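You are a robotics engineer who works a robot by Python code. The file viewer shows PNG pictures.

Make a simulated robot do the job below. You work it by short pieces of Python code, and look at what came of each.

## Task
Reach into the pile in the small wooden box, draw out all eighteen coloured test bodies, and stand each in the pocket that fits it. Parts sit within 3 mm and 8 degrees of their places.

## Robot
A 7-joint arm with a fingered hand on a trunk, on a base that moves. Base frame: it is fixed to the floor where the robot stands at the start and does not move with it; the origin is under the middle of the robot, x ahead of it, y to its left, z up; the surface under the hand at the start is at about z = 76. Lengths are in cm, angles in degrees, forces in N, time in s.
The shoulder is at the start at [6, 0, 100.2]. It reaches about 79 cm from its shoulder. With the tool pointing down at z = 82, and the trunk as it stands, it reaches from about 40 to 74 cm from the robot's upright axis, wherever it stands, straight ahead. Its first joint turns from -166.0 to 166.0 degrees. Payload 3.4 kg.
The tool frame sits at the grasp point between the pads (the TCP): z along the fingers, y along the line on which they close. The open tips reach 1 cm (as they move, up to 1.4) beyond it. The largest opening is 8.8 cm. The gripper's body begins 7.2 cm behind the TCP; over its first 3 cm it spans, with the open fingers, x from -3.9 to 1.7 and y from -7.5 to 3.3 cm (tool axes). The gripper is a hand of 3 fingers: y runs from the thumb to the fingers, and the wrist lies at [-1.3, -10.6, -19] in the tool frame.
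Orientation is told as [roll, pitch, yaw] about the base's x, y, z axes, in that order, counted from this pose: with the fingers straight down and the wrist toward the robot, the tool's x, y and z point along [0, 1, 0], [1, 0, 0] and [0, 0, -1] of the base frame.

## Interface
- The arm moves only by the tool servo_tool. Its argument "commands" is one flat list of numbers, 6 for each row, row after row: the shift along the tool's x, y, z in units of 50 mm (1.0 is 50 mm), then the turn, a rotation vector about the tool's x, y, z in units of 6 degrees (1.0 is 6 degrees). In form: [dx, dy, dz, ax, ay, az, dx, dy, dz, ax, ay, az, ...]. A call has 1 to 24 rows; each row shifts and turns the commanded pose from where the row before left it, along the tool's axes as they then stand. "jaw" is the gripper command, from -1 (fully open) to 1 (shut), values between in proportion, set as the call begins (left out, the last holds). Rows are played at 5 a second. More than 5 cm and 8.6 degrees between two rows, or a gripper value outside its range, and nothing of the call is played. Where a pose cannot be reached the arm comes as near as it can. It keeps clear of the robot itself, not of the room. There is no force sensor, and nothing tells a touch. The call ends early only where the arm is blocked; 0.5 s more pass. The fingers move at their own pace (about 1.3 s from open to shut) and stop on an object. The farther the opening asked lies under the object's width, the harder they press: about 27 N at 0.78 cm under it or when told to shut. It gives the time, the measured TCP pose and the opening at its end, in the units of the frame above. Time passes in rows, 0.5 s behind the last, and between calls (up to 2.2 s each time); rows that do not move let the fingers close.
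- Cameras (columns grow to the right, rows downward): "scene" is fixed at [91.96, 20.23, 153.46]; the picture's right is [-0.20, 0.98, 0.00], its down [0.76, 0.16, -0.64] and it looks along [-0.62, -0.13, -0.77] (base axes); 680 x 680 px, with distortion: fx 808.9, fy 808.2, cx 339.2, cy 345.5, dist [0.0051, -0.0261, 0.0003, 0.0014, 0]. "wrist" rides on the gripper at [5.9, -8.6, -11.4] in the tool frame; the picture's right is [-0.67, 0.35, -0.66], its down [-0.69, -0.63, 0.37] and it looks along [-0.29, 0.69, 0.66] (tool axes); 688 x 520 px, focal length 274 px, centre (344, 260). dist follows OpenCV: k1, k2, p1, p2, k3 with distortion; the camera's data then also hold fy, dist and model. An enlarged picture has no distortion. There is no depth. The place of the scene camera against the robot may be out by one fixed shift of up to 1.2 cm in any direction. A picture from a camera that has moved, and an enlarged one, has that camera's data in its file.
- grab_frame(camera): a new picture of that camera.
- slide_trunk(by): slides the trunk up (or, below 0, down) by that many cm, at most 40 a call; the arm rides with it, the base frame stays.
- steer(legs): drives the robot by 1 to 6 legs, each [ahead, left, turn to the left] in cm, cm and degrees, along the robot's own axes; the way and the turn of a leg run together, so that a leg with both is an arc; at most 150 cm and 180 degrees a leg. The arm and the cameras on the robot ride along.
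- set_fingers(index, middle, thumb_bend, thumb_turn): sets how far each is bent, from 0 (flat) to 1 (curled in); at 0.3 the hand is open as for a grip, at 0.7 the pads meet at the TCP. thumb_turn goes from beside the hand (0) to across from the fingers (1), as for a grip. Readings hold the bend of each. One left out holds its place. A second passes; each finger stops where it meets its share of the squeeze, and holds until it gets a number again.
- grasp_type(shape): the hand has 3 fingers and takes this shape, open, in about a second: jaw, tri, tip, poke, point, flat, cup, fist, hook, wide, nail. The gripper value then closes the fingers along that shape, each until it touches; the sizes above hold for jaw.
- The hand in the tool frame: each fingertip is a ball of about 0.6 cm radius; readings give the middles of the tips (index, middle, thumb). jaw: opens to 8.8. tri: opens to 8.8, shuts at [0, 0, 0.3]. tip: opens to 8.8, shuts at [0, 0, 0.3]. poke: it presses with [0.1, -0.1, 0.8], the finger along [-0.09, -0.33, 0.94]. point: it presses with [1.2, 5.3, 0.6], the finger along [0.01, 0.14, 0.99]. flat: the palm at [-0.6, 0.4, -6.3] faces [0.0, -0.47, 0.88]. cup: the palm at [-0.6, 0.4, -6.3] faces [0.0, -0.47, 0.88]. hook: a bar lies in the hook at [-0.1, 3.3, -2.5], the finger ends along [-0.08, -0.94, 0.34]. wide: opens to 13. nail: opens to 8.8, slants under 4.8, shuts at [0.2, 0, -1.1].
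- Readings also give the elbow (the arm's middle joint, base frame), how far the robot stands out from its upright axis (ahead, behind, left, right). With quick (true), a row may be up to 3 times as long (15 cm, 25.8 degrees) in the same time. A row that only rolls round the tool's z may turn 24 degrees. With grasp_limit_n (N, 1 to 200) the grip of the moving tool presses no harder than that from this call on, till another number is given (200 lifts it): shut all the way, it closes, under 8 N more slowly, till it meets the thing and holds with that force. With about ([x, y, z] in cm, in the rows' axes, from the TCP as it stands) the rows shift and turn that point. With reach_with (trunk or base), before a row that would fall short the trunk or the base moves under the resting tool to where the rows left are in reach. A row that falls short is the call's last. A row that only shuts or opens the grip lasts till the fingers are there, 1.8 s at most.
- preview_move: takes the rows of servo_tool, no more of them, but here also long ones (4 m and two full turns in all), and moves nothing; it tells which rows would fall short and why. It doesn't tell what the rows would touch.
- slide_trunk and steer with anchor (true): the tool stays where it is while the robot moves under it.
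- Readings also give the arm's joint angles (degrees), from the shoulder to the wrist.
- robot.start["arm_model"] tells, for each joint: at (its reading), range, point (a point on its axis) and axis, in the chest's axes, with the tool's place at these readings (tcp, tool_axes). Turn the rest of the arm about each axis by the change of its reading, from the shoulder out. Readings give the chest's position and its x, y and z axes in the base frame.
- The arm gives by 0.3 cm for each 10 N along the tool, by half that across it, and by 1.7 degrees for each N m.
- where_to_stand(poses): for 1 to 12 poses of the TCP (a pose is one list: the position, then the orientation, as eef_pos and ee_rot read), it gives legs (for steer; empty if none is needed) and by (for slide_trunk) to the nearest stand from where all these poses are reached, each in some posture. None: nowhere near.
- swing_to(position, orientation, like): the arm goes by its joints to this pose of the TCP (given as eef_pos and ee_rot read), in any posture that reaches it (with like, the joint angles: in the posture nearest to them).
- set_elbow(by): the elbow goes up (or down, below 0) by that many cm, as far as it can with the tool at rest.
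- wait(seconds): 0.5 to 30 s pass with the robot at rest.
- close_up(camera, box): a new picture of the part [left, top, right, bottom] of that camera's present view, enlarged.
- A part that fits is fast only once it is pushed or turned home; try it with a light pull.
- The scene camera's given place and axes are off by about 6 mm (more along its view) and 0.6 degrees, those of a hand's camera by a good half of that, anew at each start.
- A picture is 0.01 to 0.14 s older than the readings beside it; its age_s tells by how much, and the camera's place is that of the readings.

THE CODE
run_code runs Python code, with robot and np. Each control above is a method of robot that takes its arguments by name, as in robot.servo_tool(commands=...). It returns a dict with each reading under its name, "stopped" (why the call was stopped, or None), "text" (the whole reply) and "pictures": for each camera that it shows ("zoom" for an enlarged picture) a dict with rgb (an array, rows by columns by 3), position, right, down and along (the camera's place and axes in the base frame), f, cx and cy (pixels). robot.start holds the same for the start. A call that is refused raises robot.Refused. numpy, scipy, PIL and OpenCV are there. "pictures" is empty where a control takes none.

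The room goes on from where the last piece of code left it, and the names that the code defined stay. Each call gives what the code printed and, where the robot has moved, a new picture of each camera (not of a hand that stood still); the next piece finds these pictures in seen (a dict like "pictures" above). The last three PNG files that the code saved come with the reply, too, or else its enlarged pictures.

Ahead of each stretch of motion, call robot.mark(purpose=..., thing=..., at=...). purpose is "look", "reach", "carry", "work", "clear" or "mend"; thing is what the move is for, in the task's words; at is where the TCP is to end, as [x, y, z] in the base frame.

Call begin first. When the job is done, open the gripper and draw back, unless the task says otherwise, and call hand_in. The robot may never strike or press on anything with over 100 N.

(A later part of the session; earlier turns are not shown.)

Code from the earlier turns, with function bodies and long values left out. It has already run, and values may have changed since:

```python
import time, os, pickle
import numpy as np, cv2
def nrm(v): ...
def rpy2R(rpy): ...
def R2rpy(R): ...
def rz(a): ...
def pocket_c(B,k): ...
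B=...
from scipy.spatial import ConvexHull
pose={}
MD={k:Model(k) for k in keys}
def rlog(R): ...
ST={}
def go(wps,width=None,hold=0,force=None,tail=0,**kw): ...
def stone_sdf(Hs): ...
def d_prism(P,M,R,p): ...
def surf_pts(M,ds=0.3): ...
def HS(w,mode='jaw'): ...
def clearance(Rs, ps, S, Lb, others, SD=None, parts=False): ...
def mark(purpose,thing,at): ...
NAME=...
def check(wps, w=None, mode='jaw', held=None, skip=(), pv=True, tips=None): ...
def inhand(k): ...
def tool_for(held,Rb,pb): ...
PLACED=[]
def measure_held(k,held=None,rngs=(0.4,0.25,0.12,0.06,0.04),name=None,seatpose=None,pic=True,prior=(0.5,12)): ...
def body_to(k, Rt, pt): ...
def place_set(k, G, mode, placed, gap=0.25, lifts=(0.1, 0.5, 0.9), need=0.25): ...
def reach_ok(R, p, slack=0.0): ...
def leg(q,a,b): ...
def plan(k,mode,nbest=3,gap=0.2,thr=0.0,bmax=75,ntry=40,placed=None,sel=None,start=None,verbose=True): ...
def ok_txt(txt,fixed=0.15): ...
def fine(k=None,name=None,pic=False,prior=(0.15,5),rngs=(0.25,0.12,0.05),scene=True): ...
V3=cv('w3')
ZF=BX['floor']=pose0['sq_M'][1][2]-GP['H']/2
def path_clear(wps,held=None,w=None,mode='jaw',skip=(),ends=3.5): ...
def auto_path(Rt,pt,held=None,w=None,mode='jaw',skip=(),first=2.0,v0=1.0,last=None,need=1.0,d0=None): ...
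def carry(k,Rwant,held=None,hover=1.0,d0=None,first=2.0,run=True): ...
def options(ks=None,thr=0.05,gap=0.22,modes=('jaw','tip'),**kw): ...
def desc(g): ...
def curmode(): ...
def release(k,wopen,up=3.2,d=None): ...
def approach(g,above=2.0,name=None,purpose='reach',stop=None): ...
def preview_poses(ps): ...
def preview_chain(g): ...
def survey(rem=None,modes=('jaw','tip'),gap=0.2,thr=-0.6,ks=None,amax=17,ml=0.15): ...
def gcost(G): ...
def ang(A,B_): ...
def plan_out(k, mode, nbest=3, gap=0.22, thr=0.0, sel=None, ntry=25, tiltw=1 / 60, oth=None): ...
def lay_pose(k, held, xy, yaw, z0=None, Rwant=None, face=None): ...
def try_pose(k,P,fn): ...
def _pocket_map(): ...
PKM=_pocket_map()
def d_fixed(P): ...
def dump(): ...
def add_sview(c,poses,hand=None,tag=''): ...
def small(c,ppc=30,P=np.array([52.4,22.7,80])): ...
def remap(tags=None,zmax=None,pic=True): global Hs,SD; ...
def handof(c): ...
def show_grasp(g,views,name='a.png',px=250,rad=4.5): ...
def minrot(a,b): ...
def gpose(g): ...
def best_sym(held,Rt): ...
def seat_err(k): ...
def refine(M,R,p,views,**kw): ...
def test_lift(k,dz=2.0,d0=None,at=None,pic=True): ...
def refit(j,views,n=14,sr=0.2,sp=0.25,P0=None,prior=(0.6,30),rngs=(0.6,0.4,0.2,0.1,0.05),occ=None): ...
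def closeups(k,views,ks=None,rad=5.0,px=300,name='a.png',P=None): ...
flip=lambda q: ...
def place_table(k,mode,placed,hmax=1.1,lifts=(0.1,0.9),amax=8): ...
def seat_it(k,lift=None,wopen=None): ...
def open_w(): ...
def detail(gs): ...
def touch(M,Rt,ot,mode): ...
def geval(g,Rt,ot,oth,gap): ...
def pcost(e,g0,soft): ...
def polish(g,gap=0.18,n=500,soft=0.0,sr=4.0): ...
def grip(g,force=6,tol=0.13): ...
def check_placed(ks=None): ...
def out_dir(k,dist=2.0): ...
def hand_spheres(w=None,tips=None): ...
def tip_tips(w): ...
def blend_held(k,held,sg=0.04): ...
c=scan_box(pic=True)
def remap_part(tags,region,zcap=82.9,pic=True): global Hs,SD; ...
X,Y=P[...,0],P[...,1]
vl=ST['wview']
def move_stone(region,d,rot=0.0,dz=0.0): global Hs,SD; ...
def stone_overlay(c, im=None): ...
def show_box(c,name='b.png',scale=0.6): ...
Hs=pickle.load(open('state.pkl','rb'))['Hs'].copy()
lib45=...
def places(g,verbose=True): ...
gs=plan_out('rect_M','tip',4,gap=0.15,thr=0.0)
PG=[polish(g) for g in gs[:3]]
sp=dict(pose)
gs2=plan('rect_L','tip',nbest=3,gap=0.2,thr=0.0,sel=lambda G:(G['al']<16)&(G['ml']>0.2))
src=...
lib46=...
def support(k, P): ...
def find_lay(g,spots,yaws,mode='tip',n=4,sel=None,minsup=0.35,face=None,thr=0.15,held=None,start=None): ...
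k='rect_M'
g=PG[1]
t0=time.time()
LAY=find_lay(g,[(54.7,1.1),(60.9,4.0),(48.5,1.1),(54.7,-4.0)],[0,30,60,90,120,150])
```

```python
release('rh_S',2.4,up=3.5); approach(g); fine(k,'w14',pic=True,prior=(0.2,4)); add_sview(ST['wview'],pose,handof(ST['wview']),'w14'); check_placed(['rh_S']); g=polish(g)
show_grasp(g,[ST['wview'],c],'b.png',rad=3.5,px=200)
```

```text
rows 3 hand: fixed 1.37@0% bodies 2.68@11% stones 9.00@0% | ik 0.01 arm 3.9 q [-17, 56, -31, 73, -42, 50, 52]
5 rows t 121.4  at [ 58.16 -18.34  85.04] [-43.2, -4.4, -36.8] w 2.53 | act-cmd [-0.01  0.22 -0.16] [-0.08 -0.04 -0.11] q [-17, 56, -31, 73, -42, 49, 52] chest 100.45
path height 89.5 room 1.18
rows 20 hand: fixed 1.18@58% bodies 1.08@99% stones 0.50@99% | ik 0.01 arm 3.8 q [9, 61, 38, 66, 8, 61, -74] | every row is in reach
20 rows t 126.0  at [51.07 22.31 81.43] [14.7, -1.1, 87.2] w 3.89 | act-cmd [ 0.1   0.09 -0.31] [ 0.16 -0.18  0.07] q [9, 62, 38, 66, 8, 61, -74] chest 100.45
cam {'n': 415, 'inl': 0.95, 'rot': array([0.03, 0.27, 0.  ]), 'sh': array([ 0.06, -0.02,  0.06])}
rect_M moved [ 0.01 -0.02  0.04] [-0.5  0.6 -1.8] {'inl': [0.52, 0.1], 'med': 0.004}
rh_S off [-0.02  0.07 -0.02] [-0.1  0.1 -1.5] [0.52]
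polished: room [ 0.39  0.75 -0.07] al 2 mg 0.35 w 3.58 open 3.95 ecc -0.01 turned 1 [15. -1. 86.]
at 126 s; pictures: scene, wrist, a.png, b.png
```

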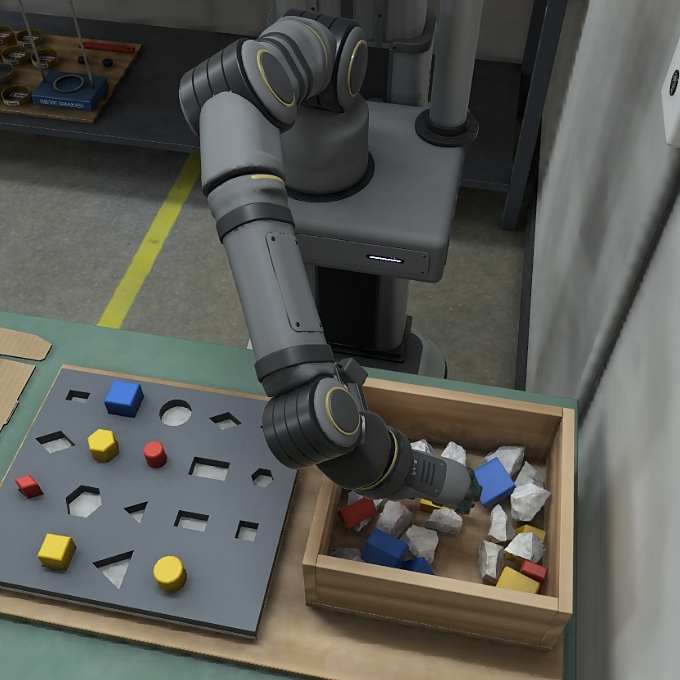

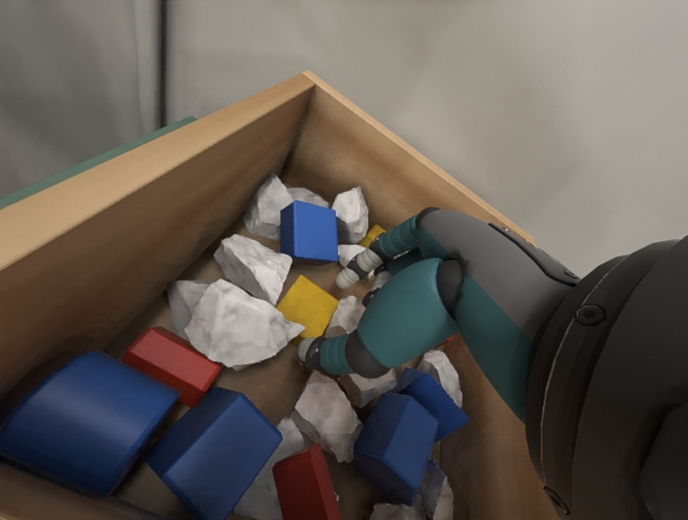

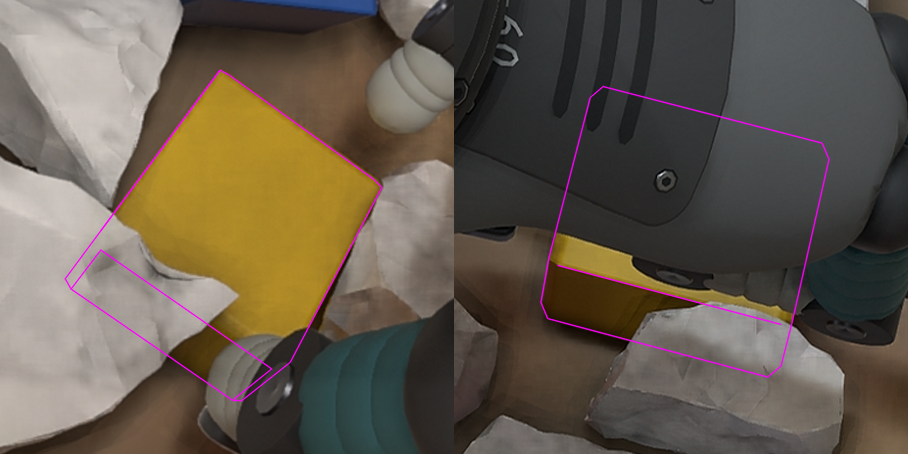

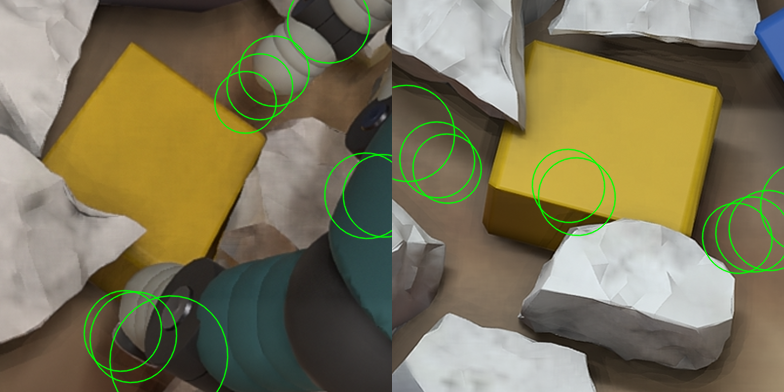

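```python
lib47 = r'''
def carry_lay(k,held,xy,yaw,Rwant,d0=None,first=2.0,face=None,hover=0.7,z0=None):
    P=lay_pose(k,held,np.array(xy,float),yaw,Rwant=Rwant,face=face,z0=z0); T=tool_for(held,*P)
    wps=auto_path(T[0],T[1]+[0,0,hover],held,last=1.5,d0=d0,first=first); txt=check(wps,held=held); assert ok_txt(txt,0.0)
    mark('carry',NAME[k],T[1]); r=go(wps)
    if r['width']<0.5: raise RuntimeError('the grip is empty')
    measure_held(k,held); print('off',(pose[k][1]-P[1]).round(2),np.degrees(rlog(pose[k][0]@P[0].T)).round(1)); return P
def set_down(k,P,up=2.5,wopen=None):
    go([(*body_to(k,P[0],P[1]+[0,0,0.35]),1.0,0.2),(*body_to(k,P[0],P[1]+[0,0,-0.02]),0.5)]); pose[k]=P
    release(k,wopen or open_w(),up=up)
'''
open('lib47.py','w').write(lib47); exec(lib47)
r=grip(g,10); assert r['width']>2.7; fine(k,prior=(0.2,6)); held=inhand(k)
R_,p_=ST['act']; mark('carry',NAME[k],LAY[0][2][1])
d0=nrm([0.0,0.75,0.66]); P=carry_lay(k,held,(54.7,1.1),90.7,LAY[0][2][0],d0=d0,first=1.0)
```

```text
room [ 0.39  0.75 -0.07]
3 rows t 127.0  at [50.99 22.49 79.55] [15.0, -1.1, 86.0] w 3.89 | act-cmd [ 0.14  0.12 -0.3 ] [ 0.23 -0.   -0.01] q [9, 63, 38, 67, 9, 59, -74] chest 100.45
cam {'n': 343, 'inl': 0.9, 'rot': array([ 0.03,  0.22, -0.03]), 'sh': array([0.05, 0.03, 0.07])}
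rect_M moved [ 0.01  0.03 -0.01] [-1.  -0.8 -0.4] {'inl': [0.61, 0.0], 'med': 0.0028}
reached (tool axes) [-0.03  0.05 -0.02]
1 rows t 128.2  at [50.99 22.49 79.53] [15.0, -1.0, 86.0] w 3.18 | act-cmd [ 0.15  0.12 -0.32] [ 0.23 -0.02 -0.02] q [9, 63, 38, 67, 9, 59, -74] chest 100.45
planned 3.58 [[0.08, 2.07, 0.31], [-0.85, -0.3, -4.46], [-0.06, -2.13, 0.22]]
cam {'n': 353, 'inl': 0.88, 'rot': array([ 0.04,  0.23, -0.04]), 'sh': array([0.05, 0.02, 0.05])}
rect_M moved [-0.01  0.04  0.01] [ 0.2 -1.3  1.1] {'inl': [0.54, 0.01], 'med': 0.0029}
path height 89.5 room 0.99
rows 11 hand: fixed 0.36@0% bodies 0.72@2% stones -0.16@0% | body (after 4 cm): [1.07 1.78 1.19] | ik 0.02 arm 3.8 q [18, 79, 34, 27, 4, 96, -91] | every row is in reach
11 rows t 131.0  at [55.86  1.13 81.23] [16.5, -2.1, 90.7] w 3.18 | act-cmd [ 0.22  0.16 -0.26] [ 0.23 -0.07  0.12] q [17, 80, 33, 25, 4, 97, -91] chest 100.45
cam {'n': 143, 'inl': 1.0, 'rot': array([0.  , 0.06, 0.  ]), 'sh': array([-0.13,  0.04,  0.02])} body {'inl': [0.68, 0.01], 'med': 0.0034}
off [-0.08  0.04  0.69] [3.  1.  0.8]
at 131 s; pictures: scene, wrist, a.png
```

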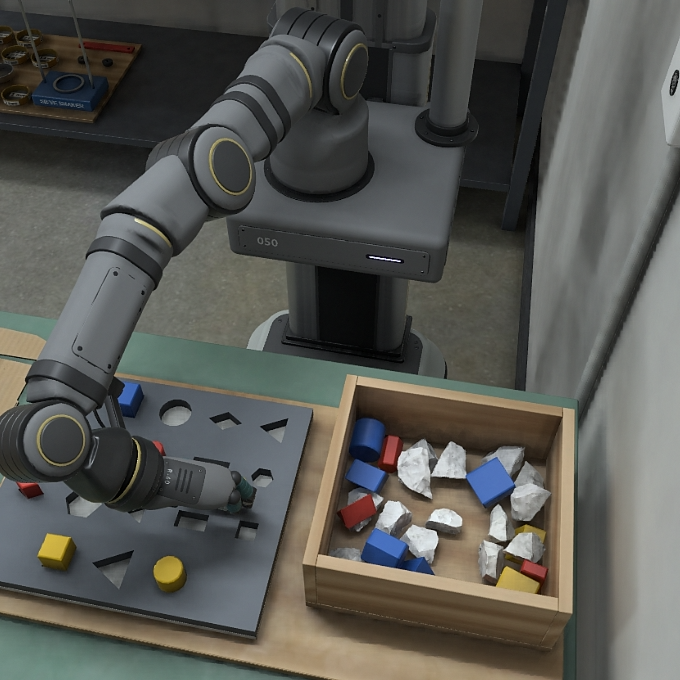

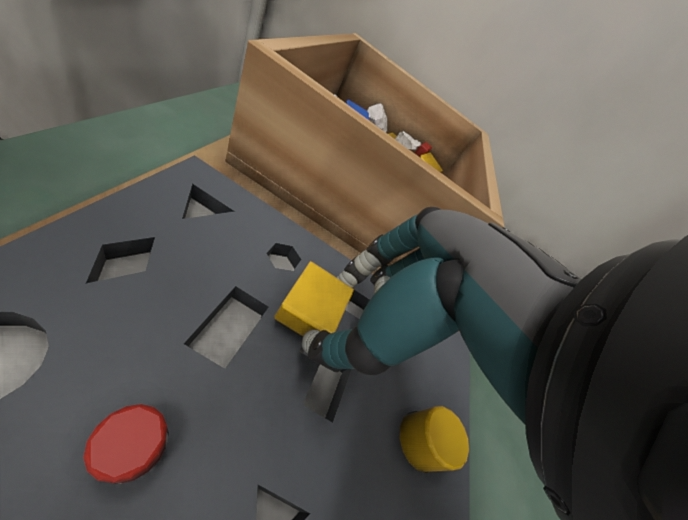

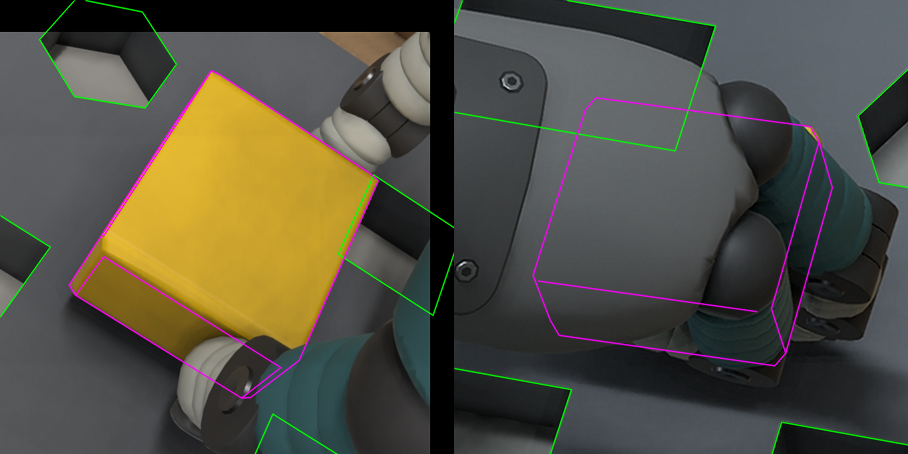

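```python
import time, os
import ast, glob
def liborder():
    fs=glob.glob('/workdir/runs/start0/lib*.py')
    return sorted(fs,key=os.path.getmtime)
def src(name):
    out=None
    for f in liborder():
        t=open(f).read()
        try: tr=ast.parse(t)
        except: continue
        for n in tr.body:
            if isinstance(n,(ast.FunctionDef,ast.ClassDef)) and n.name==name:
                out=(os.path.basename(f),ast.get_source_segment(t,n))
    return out
def pr(*names):
    for n in names:
        s=src(n)
        print('#',n,s[0] if s else None); 
        if s: print(s[1])
pr('set_down','fine','plan','approach','grip','carry','seat_it','release','go','W','preview_chain')
```

```text
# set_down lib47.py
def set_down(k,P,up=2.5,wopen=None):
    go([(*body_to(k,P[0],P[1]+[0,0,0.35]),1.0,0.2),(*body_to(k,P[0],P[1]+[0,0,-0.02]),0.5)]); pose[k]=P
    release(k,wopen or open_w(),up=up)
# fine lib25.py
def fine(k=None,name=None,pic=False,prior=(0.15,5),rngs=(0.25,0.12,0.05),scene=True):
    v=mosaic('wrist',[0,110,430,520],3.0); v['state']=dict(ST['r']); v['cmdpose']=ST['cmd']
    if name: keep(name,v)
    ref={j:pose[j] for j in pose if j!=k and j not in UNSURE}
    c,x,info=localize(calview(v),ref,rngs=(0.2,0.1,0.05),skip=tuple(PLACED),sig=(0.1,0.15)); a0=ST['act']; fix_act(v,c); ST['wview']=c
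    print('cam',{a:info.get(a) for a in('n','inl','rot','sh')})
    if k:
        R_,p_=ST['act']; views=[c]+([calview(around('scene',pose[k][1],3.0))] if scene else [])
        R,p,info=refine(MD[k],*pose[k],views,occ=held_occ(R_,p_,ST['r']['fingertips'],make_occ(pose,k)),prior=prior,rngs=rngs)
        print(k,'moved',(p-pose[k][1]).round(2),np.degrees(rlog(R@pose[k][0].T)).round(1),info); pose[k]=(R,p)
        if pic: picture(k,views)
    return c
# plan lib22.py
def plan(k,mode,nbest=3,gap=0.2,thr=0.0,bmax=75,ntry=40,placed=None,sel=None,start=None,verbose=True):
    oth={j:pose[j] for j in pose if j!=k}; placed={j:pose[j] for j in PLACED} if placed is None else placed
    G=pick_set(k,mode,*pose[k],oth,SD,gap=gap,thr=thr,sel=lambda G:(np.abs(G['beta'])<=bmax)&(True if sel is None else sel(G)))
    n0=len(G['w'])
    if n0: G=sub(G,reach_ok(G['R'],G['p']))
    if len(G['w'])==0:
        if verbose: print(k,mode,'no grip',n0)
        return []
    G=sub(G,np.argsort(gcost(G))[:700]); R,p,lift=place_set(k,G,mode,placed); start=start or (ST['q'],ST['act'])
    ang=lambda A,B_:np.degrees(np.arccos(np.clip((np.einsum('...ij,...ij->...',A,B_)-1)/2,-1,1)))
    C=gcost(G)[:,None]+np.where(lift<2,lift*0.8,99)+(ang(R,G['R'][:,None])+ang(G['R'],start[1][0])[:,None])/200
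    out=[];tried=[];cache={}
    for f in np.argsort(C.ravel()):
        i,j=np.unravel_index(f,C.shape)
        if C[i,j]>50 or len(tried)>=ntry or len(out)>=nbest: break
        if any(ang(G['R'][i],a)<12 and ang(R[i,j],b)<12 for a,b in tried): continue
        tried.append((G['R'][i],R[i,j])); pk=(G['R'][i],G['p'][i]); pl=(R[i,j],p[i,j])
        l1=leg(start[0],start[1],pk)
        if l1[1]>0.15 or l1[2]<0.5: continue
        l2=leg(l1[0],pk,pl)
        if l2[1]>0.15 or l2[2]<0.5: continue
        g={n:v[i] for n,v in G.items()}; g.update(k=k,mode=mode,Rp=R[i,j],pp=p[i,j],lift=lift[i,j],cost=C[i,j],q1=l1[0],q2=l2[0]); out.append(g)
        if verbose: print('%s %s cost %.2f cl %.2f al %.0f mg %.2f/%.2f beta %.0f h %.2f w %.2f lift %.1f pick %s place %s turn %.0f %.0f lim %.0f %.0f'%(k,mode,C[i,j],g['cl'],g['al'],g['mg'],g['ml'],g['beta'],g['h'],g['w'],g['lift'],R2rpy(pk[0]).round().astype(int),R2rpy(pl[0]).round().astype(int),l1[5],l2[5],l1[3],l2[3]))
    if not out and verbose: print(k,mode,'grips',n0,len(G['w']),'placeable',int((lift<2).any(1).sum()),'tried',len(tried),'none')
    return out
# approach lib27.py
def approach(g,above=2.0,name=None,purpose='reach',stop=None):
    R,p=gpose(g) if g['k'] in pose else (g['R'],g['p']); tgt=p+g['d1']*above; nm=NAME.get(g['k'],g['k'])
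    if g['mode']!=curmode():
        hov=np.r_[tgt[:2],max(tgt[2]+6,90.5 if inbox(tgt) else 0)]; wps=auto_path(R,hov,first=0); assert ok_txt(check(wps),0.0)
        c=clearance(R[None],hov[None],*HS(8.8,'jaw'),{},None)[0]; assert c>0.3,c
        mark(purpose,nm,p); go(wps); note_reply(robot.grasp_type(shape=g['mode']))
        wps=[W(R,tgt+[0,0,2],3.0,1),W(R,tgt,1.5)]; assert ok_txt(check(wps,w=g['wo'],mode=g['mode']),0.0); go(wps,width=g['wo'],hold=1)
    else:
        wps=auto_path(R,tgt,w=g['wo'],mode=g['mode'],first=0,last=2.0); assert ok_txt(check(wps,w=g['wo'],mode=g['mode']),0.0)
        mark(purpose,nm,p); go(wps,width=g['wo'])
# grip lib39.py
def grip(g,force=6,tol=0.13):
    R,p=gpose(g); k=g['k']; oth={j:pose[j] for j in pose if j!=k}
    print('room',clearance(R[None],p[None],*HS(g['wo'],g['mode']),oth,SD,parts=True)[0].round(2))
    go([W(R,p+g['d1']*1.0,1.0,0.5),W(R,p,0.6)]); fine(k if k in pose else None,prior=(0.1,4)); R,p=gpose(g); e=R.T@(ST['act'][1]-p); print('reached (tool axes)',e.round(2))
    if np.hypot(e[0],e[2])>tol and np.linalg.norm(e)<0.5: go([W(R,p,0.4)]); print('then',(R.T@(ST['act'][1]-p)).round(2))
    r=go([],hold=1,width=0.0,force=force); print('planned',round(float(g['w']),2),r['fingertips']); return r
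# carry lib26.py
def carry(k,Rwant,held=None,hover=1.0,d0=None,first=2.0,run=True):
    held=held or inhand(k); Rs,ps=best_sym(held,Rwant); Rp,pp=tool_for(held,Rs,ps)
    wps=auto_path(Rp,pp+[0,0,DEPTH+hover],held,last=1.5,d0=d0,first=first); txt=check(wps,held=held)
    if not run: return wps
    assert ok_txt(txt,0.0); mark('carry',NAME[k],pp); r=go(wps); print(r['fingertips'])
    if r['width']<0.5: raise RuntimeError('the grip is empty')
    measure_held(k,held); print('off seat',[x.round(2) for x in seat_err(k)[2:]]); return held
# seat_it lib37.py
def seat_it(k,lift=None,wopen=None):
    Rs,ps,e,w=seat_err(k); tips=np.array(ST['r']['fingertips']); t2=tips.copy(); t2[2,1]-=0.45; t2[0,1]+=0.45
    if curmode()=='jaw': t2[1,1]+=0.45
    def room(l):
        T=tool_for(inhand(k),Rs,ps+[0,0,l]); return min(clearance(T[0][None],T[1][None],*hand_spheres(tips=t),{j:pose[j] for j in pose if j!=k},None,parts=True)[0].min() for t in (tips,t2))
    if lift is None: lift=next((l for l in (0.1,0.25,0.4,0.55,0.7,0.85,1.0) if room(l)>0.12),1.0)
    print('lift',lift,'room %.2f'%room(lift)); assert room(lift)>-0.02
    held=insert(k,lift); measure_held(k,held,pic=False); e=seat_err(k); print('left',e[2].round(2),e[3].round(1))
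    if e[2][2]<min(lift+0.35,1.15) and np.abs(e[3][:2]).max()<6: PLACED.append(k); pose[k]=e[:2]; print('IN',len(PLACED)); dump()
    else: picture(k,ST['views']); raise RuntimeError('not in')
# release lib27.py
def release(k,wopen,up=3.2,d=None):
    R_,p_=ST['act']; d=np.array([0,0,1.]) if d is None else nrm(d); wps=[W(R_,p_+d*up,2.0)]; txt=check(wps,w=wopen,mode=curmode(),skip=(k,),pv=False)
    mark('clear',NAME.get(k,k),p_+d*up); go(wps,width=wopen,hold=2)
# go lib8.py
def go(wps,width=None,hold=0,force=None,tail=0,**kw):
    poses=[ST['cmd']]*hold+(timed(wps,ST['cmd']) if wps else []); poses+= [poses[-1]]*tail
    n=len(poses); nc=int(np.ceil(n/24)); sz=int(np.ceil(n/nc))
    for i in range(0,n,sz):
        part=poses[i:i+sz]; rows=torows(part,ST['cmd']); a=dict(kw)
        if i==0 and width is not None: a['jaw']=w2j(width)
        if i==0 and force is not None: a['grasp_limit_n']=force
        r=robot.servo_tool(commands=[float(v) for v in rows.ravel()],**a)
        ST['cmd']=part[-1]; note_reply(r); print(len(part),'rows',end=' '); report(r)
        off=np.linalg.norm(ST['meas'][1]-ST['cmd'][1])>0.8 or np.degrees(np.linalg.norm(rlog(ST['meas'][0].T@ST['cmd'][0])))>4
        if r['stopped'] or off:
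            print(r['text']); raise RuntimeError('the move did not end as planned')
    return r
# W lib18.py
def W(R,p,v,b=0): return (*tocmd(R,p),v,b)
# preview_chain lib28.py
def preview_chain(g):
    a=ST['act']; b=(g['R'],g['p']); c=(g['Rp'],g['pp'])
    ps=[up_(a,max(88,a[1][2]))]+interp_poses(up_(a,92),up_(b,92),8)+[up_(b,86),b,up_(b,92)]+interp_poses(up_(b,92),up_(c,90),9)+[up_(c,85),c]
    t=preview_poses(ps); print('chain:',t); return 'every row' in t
at 131 s; pictures: none, as the robot has not moved
```

```python
print(k,P[1].round(2),pose[k][1].round(2),curmode())
set_down(k,P)
fine(k,pic=True)
gs=plan(k,'tip',gap=0.25,thr=0.1,sel=lambda G:(G['al']<13)&(G['ml']>0.25))
```

```text
rect_M [54.7   1.1  80.12] [54.62  1.14 80.81] tip
2 rows t 131.8  at [55.73  1.02 80.43] [15.3, 1.0, 89.9] w 3.18 | act-cmd [ 0.01  0.08 -0.37] [ 0.11 -0.2   0.02] q [19, 76, 32, 34, 3, 91, -90] chest 100.45
rows 2 hand: fixed 0.13@0% bodies 3.60@0% stones 7.86@0% | ik 0.01 arm 3.8 q [19, 73, 33, 34, 4, 93, -88]
4 rows t 134.0  at [55.85  1.11 83.16] [15.3, 1.1, 89.9] w 3.91 | act-cmd [ 0.13  0.17 -0.15] [ 0.23 -0.29 -0.01] q [19, 73, 33, 34, 4, 93, -89] chest 100.45
cam {'n': 331, 'inl': 0.89, 'rot': array([-0.06,  0.07,  0.02]), 'sh': array([-0.06, -0.05, -0.14])}
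rect_M moved [-0.01 -0.01  0.01] [ 0.3  0.1 -0.7] {'inl': [0.5, 0.28], 'med': 0.0028}
rect_M tip cost -0.35 cl 0.51 al 0 mg 0.90/0.54 beta -40 h 1.05 w 3.07 lift 0.1 pick [50  0  0] place [-40   0  91] turn 95 121 lim 14 28
rect_M tip cost 0.77 cl 0.45 al 0 mg 0.60/0.54 beta -55 h 0.75 w 3.07 lift 0.9 pick [35  0  0] place [-55   0  91] turn 92 121 lim 14 14
rect_M tip cost 1.80 cl 0.20 al 11 mg 0.90/0.25 beta -30 h 1.05 w 3.11 lift 0.1 pick [60  8  0] place [-30   0  83] turn 101 121 lim 14 45
at 134 s; pictures: scene, wrist, a.png
```

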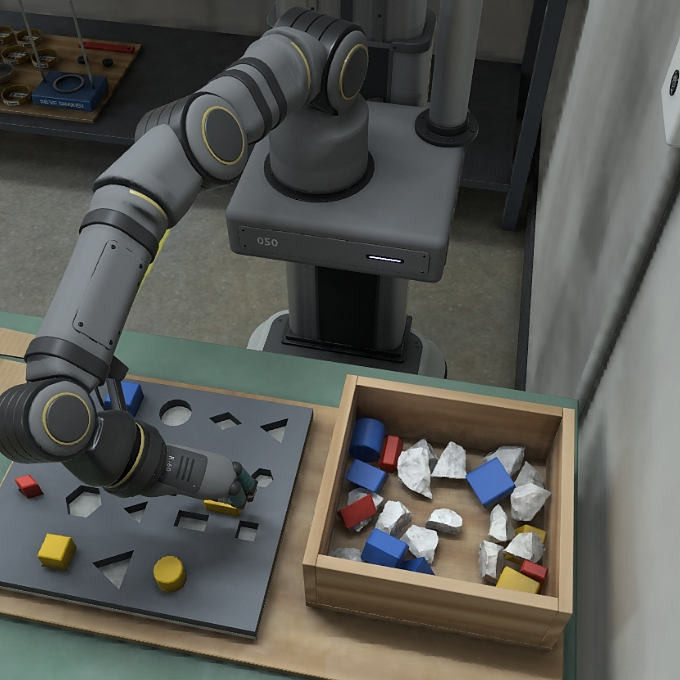

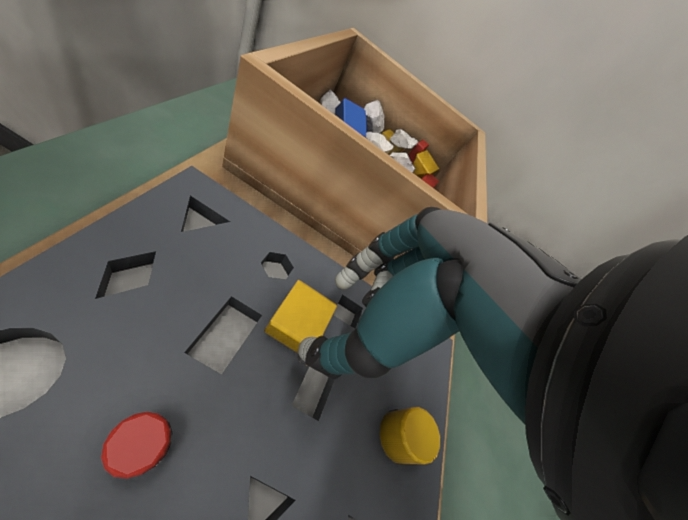

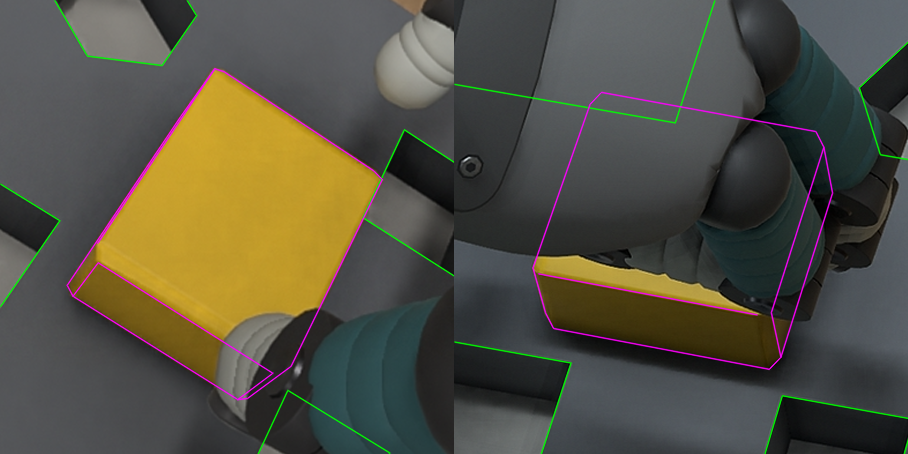

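```python
g=gs[0]; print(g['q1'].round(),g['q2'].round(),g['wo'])
pr('auto_path','check','polish','places','plan_out','survey','options','detail','desc','scan_box','pick_set','grasp_set','test_lift','carry_lay','find_lay')
ok=preview_chain(g)
```

```text
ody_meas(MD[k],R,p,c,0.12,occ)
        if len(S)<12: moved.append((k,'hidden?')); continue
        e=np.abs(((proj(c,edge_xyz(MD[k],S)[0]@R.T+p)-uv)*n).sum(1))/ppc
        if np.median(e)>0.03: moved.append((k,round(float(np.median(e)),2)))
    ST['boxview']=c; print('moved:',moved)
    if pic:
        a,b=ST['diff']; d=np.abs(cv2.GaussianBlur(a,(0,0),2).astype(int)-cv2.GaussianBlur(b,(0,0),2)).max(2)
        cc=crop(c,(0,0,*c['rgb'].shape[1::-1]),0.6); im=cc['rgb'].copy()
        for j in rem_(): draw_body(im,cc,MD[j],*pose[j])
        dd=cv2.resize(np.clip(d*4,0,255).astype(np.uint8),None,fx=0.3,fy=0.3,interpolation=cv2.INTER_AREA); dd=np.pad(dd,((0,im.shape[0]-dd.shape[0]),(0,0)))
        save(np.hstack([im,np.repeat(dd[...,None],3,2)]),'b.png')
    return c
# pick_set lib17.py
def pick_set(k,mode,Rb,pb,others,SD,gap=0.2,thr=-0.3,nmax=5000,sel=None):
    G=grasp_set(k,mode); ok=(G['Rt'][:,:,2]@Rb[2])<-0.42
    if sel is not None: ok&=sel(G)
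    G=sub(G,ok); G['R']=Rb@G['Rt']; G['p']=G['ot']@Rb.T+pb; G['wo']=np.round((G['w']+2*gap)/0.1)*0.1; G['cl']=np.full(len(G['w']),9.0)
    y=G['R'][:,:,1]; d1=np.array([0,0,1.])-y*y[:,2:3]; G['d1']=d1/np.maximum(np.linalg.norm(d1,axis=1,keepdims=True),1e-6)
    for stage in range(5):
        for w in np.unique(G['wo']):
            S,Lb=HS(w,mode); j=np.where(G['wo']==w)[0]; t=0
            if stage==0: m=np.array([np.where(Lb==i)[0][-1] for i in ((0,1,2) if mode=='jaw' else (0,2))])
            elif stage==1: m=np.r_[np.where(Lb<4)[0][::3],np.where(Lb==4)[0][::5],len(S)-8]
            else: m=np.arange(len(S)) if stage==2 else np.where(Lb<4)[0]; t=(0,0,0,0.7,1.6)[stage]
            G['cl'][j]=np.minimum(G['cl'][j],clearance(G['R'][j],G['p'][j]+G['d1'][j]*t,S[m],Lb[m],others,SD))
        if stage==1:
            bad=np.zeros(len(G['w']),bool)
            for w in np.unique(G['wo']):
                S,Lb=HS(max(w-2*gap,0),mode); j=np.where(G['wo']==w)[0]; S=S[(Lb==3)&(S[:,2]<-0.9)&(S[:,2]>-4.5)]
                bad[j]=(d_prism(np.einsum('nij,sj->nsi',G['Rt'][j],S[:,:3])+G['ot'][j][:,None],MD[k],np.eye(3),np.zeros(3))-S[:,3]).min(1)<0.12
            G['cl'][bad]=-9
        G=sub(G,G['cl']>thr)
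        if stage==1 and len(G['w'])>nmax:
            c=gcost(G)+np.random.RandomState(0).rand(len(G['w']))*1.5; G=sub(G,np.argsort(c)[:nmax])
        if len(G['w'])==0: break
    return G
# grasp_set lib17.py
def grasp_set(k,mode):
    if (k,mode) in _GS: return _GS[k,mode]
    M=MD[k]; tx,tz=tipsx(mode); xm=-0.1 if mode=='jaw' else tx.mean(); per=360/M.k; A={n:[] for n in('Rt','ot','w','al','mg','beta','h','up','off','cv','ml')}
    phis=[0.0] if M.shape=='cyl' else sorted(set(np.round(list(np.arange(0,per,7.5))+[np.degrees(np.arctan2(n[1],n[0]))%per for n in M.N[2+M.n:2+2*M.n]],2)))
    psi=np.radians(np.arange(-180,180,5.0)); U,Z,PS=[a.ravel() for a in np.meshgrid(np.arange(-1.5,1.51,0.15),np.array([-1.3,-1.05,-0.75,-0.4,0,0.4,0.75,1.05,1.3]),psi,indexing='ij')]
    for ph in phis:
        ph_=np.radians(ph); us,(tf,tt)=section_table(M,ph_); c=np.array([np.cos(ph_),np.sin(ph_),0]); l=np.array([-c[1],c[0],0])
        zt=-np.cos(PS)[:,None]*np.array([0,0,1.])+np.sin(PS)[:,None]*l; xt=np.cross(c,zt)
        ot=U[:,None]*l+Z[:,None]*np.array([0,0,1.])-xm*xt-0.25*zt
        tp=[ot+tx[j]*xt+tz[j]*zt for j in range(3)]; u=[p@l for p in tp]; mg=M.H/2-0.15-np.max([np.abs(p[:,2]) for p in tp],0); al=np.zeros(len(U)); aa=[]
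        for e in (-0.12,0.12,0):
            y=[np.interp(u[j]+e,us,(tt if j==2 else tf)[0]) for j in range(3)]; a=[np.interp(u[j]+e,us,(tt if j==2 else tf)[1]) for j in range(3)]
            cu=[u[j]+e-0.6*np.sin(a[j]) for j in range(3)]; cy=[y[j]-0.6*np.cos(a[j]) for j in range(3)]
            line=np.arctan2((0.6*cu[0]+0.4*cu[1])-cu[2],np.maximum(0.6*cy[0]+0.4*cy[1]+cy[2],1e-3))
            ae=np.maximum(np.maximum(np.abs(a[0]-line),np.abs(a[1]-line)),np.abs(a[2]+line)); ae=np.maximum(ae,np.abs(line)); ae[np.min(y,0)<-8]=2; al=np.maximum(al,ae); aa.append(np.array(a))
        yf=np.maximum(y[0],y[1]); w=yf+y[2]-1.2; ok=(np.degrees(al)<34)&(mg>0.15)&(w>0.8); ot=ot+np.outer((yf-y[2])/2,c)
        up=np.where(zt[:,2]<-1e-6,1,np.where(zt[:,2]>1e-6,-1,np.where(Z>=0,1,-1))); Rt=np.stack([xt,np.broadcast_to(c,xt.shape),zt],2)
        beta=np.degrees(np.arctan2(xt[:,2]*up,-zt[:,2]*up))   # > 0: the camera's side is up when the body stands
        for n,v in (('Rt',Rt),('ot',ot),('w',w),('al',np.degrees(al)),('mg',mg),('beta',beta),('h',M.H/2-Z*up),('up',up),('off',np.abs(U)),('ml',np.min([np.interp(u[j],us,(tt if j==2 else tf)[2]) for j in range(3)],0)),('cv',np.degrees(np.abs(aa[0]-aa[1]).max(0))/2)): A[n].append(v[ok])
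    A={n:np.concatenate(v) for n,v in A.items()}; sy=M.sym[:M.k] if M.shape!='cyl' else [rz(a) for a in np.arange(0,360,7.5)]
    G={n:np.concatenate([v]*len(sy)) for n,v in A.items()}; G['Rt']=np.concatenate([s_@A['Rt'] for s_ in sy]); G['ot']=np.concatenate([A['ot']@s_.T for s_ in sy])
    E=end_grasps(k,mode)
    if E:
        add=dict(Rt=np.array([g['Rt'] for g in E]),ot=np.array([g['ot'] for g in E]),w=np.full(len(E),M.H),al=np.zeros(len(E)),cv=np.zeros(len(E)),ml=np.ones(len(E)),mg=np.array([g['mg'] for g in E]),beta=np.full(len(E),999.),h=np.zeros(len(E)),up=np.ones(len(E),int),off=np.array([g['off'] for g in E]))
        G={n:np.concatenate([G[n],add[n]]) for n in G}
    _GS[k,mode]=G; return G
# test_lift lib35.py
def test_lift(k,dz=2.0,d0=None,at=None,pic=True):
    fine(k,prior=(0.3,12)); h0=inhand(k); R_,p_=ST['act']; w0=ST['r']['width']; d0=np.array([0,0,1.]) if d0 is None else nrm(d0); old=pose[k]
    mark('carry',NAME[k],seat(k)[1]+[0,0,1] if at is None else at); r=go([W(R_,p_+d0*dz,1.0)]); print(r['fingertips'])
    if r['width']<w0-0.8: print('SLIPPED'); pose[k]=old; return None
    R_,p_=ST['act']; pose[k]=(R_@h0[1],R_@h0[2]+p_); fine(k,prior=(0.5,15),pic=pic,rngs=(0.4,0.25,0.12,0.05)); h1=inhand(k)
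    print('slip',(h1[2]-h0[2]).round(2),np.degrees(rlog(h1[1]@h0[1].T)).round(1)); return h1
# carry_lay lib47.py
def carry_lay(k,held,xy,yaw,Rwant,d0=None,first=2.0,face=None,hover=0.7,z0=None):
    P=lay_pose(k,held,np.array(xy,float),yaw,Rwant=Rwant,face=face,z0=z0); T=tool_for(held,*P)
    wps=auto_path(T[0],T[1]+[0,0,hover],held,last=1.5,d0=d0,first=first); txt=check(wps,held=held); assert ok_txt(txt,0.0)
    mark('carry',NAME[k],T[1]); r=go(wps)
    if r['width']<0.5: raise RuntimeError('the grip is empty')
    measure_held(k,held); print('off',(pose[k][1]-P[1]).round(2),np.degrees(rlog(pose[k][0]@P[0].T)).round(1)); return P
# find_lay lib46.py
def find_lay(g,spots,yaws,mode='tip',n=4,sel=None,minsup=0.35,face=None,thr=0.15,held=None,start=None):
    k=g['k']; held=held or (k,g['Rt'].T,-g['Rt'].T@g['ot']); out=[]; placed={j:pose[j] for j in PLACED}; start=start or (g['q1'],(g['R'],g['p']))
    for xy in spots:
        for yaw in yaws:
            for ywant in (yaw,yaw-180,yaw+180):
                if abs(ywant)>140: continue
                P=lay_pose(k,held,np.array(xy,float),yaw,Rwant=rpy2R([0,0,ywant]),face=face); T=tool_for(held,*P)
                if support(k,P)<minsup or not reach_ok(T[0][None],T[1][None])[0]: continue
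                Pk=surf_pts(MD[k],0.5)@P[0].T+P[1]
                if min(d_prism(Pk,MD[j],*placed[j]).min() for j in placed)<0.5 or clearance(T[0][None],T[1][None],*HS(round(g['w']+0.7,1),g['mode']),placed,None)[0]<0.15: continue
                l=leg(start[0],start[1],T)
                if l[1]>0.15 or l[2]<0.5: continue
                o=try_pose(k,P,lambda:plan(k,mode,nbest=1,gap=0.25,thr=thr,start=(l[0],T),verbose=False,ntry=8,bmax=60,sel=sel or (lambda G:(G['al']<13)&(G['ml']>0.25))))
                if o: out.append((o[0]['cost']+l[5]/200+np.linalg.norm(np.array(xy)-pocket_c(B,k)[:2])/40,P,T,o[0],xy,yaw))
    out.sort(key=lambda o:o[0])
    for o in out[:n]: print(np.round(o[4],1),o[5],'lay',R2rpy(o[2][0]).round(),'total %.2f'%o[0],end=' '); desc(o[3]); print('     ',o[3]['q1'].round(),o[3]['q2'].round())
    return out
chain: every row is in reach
at 134 s; pictures: scene, wrist
```

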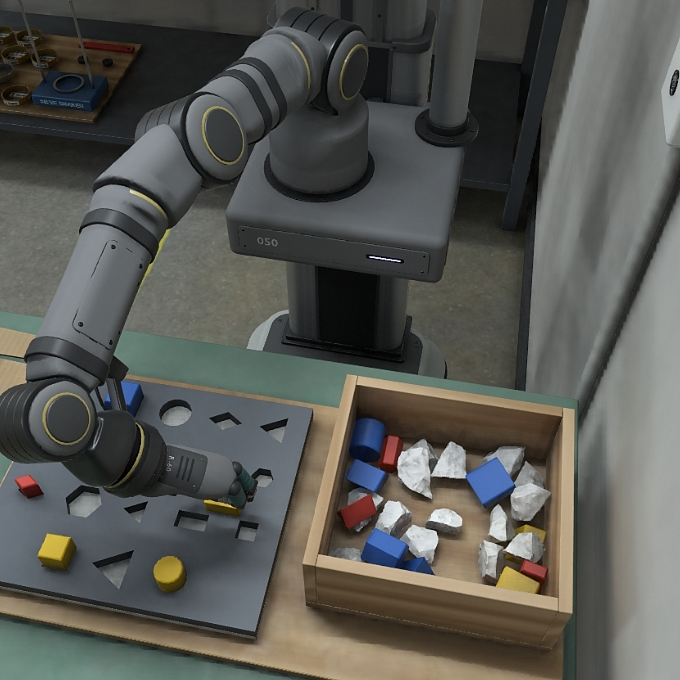

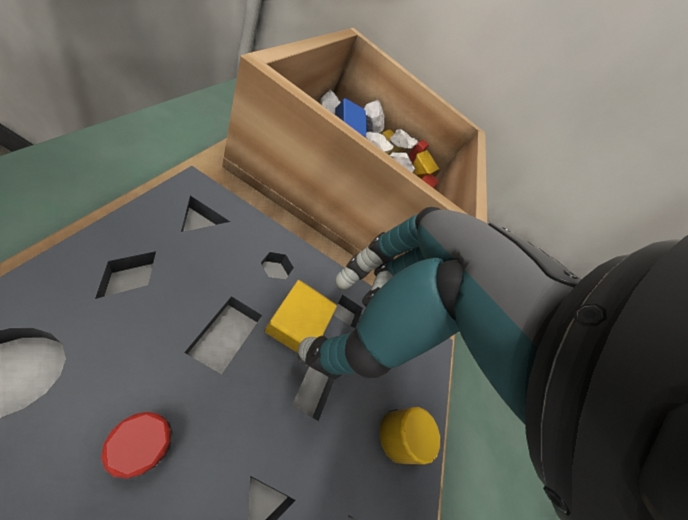

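```python
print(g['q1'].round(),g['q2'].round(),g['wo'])
pr('auto_path','check','polish','places','plan_out','survey','options','detail','desc','clearance','d_fixed','HS','hand_spheres')
```

```text
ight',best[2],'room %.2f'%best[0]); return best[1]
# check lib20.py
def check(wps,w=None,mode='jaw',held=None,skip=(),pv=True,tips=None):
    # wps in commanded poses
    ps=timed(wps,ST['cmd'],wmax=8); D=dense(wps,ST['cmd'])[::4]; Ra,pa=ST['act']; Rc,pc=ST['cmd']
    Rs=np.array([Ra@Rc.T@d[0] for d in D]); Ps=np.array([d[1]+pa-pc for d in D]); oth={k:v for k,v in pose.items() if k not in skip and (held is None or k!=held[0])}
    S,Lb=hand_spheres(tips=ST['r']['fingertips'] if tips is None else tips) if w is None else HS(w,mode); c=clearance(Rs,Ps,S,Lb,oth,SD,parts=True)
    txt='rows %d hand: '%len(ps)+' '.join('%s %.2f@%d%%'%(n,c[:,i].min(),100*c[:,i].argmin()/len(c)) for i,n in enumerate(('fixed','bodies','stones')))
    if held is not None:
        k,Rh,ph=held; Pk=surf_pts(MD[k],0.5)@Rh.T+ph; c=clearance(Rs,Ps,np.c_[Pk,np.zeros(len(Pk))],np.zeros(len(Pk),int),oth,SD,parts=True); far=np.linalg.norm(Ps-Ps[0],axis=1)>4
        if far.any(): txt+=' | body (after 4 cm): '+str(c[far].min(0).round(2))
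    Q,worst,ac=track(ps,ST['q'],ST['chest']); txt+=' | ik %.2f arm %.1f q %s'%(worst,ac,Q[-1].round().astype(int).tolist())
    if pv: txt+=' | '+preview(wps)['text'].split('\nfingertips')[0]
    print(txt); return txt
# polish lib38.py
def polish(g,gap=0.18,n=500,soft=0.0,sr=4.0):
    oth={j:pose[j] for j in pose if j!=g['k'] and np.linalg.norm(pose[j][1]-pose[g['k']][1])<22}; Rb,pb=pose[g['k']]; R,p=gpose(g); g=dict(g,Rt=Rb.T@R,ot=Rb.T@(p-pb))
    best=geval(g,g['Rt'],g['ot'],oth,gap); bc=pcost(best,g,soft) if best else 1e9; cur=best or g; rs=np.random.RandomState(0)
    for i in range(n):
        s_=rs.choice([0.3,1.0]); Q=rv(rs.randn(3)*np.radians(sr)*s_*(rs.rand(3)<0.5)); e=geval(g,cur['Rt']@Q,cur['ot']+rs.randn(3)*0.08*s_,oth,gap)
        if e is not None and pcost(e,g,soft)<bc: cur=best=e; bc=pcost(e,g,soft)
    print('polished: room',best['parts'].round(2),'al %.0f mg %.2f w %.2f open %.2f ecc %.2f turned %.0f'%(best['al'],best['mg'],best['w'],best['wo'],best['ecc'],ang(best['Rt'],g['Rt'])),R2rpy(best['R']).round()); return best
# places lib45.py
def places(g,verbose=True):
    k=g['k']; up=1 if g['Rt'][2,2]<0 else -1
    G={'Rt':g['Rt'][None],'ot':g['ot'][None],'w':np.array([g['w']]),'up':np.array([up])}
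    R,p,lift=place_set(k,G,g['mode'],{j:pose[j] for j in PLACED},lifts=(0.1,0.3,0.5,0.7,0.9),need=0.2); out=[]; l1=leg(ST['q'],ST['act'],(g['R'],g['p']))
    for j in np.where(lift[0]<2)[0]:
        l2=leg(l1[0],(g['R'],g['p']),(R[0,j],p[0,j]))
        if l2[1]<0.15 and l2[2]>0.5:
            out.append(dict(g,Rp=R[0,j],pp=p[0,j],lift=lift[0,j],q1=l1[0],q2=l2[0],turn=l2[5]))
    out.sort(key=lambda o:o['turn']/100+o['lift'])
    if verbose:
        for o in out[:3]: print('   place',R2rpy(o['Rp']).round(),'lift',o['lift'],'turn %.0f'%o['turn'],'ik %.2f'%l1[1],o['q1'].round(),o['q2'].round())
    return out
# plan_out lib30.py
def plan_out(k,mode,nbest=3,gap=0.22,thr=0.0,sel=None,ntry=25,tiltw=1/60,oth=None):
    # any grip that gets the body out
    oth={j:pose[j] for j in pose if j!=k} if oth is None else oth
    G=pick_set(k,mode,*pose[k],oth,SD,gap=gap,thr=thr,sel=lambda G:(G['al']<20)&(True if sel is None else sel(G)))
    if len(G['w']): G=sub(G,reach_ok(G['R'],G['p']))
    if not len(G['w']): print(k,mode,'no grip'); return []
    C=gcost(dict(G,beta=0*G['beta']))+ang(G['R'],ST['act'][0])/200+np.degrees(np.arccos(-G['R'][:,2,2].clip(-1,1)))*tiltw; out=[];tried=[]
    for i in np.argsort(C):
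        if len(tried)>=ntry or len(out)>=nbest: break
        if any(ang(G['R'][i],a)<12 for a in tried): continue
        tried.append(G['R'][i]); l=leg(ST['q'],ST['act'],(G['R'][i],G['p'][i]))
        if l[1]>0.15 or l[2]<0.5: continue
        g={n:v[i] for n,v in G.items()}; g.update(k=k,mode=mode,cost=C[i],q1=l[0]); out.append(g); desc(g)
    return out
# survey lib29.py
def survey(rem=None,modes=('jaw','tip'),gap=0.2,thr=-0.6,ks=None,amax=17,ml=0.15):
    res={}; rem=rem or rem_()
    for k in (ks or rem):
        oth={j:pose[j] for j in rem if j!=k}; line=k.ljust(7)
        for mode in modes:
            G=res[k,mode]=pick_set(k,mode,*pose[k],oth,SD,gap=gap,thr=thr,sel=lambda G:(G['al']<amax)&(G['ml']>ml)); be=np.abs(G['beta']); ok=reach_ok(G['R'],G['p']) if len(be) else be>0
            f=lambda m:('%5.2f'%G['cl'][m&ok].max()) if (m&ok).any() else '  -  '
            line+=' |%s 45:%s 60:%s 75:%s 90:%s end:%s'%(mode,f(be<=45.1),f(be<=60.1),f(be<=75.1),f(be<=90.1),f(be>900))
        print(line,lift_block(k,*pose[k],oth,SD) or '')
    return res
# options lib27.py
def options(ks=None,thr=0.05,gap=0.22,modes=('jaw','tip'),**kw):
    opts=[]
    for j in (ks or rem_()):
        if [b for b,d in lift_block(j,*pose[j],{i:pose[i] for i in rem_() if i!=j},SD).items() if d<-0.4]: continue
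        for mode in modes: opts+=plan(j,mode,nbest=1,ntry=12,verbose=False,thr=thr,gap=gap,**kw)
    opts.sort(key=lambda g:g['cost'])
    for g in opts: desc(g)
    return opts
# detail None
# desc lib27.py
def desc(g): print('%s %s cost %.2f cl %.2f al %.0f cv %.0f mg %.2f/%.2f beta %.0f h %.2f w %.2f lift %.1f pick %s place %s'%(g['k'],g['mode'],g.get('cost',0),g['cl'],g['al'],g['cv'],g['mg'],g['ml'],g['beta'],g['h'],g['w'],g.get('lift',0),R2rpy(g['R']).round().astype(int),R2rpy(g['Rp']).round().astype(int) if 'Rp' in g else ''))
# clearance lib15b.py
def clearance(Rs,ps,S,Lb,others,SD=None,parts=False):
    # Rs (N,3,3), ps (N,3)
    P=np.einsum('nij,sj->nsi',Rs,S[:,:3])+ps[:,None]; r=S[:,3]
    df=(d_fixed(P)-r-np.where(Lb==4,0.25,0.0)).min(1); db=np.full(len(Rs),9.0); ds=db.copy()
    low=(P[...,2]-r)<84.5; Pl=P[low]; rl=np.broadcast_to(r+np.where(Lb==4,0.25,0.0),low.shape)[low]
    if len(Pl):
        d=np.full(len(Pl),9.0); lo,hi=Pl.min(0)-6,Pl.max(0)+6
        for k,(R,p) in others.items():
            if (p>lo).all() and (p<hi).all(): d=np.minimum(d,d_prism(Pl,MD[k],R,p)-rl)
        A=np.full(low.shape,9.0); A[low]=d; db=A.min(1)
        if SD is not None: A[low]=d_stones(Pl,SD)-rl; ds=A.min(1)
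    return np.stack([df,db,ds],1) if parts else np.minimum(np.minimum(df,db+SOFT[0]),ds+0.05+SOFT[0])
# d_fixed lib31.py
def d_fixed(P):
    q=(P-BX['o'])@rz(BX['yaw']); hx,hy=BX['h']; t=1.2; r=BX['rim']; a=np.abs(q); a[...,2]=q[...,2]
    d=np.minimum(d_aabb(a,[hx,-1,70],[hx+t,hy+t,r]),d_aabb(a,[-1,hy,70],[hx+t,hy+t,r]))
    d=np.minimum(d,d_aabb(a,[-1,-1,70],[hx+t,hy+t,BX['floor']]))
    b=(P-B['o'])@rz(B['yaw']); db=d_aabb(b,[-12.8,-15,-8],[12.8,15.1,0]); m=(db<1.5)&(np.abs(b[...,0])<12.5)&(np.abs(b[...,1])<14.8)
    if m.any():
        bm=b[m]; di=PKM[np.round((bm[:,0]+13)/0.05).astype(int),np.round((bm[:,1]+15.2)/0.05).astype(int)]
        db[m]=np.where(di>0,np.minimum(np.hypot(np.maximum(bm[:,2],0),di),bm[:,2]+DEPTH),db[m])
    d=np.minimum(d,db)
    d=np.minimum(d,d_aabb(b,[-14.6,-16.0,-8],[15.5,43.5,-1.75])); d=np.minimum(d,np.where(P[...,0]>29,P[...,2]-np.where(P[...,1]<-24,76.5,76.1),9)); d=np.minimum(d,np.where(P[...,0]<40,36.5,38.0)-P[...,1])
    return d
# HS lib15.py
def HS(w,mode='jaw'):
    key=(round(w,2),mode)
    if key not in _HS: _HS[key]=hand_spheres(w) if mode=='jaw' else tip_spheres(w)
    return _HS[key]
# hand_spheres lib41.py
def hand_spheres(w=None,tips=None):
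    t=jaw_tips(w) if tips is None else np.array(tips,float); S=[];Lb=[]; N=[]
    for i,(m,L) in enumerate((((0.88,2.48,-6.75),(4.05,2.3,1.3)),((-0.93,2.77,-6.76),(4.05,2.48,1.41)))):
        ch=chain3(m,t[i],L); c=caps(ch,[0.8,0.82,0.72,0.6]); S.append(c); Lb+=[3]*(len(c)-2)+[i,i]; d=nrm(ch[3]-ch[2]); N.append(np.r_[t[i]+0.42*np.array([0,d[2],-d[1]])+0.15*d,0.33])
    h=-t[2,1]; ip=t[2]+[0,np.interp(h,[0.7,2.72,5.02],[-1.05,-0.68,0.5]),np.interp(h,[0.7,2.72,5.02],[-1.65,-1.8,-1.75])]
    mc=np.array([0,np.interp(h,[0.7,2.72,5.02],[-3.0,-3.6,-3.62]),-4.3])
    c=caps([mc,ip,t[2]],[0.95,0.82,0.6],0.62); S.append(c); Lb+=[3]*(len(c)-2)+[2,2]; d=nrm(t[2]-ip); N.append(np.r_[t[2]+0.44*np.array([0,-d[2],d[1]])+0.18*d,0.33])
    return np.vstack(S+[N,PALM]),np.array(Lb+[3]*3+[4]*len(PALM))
at 134 s; pictures: none, as the robot has not moved
```

```python
print(g['q1'].round(),g['q2'].round(),g['wo'])
approach(g)
fine(k,pic=True)
```

```text
[ 57.  57.  43. 101.  55.  29. -65.] [  61.   60.   57.  100.   12.   24. -144.] 3.6
low path 0.5 room 1.38
rows 14 hand: fixed 2.51@98% bodies 1.07@98% stones 8.93@0% | ik 0.01 arm 3.8 q [59, 54, 45, 102, 52, 29, -60] | every row is in reach
14 rows t 137.2  at [54.6   0.15 82.9 ] [50.2, 0.3, 0.0] w 3.49 | act-cmd [-0.04  0.14  0.04] [ 0.   -0.03 -0.04] q [60, 55, 47, 102, 49, 28, -58] chest 100.03
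cam {'n': 247, 'inl': 0.93, 'rot': array([-0.03,  0.03,  0.11]), 'sh': array([ 0.04, -0.17, -0.23])}
rect_M moved [-0.01 -0.   -0.  ] [-0.5  0.2 -0.1] {'inl': [0.48, 0.48], 'med': 0.0029}
at 137 s; pictures: scene, wrist, a.png
```

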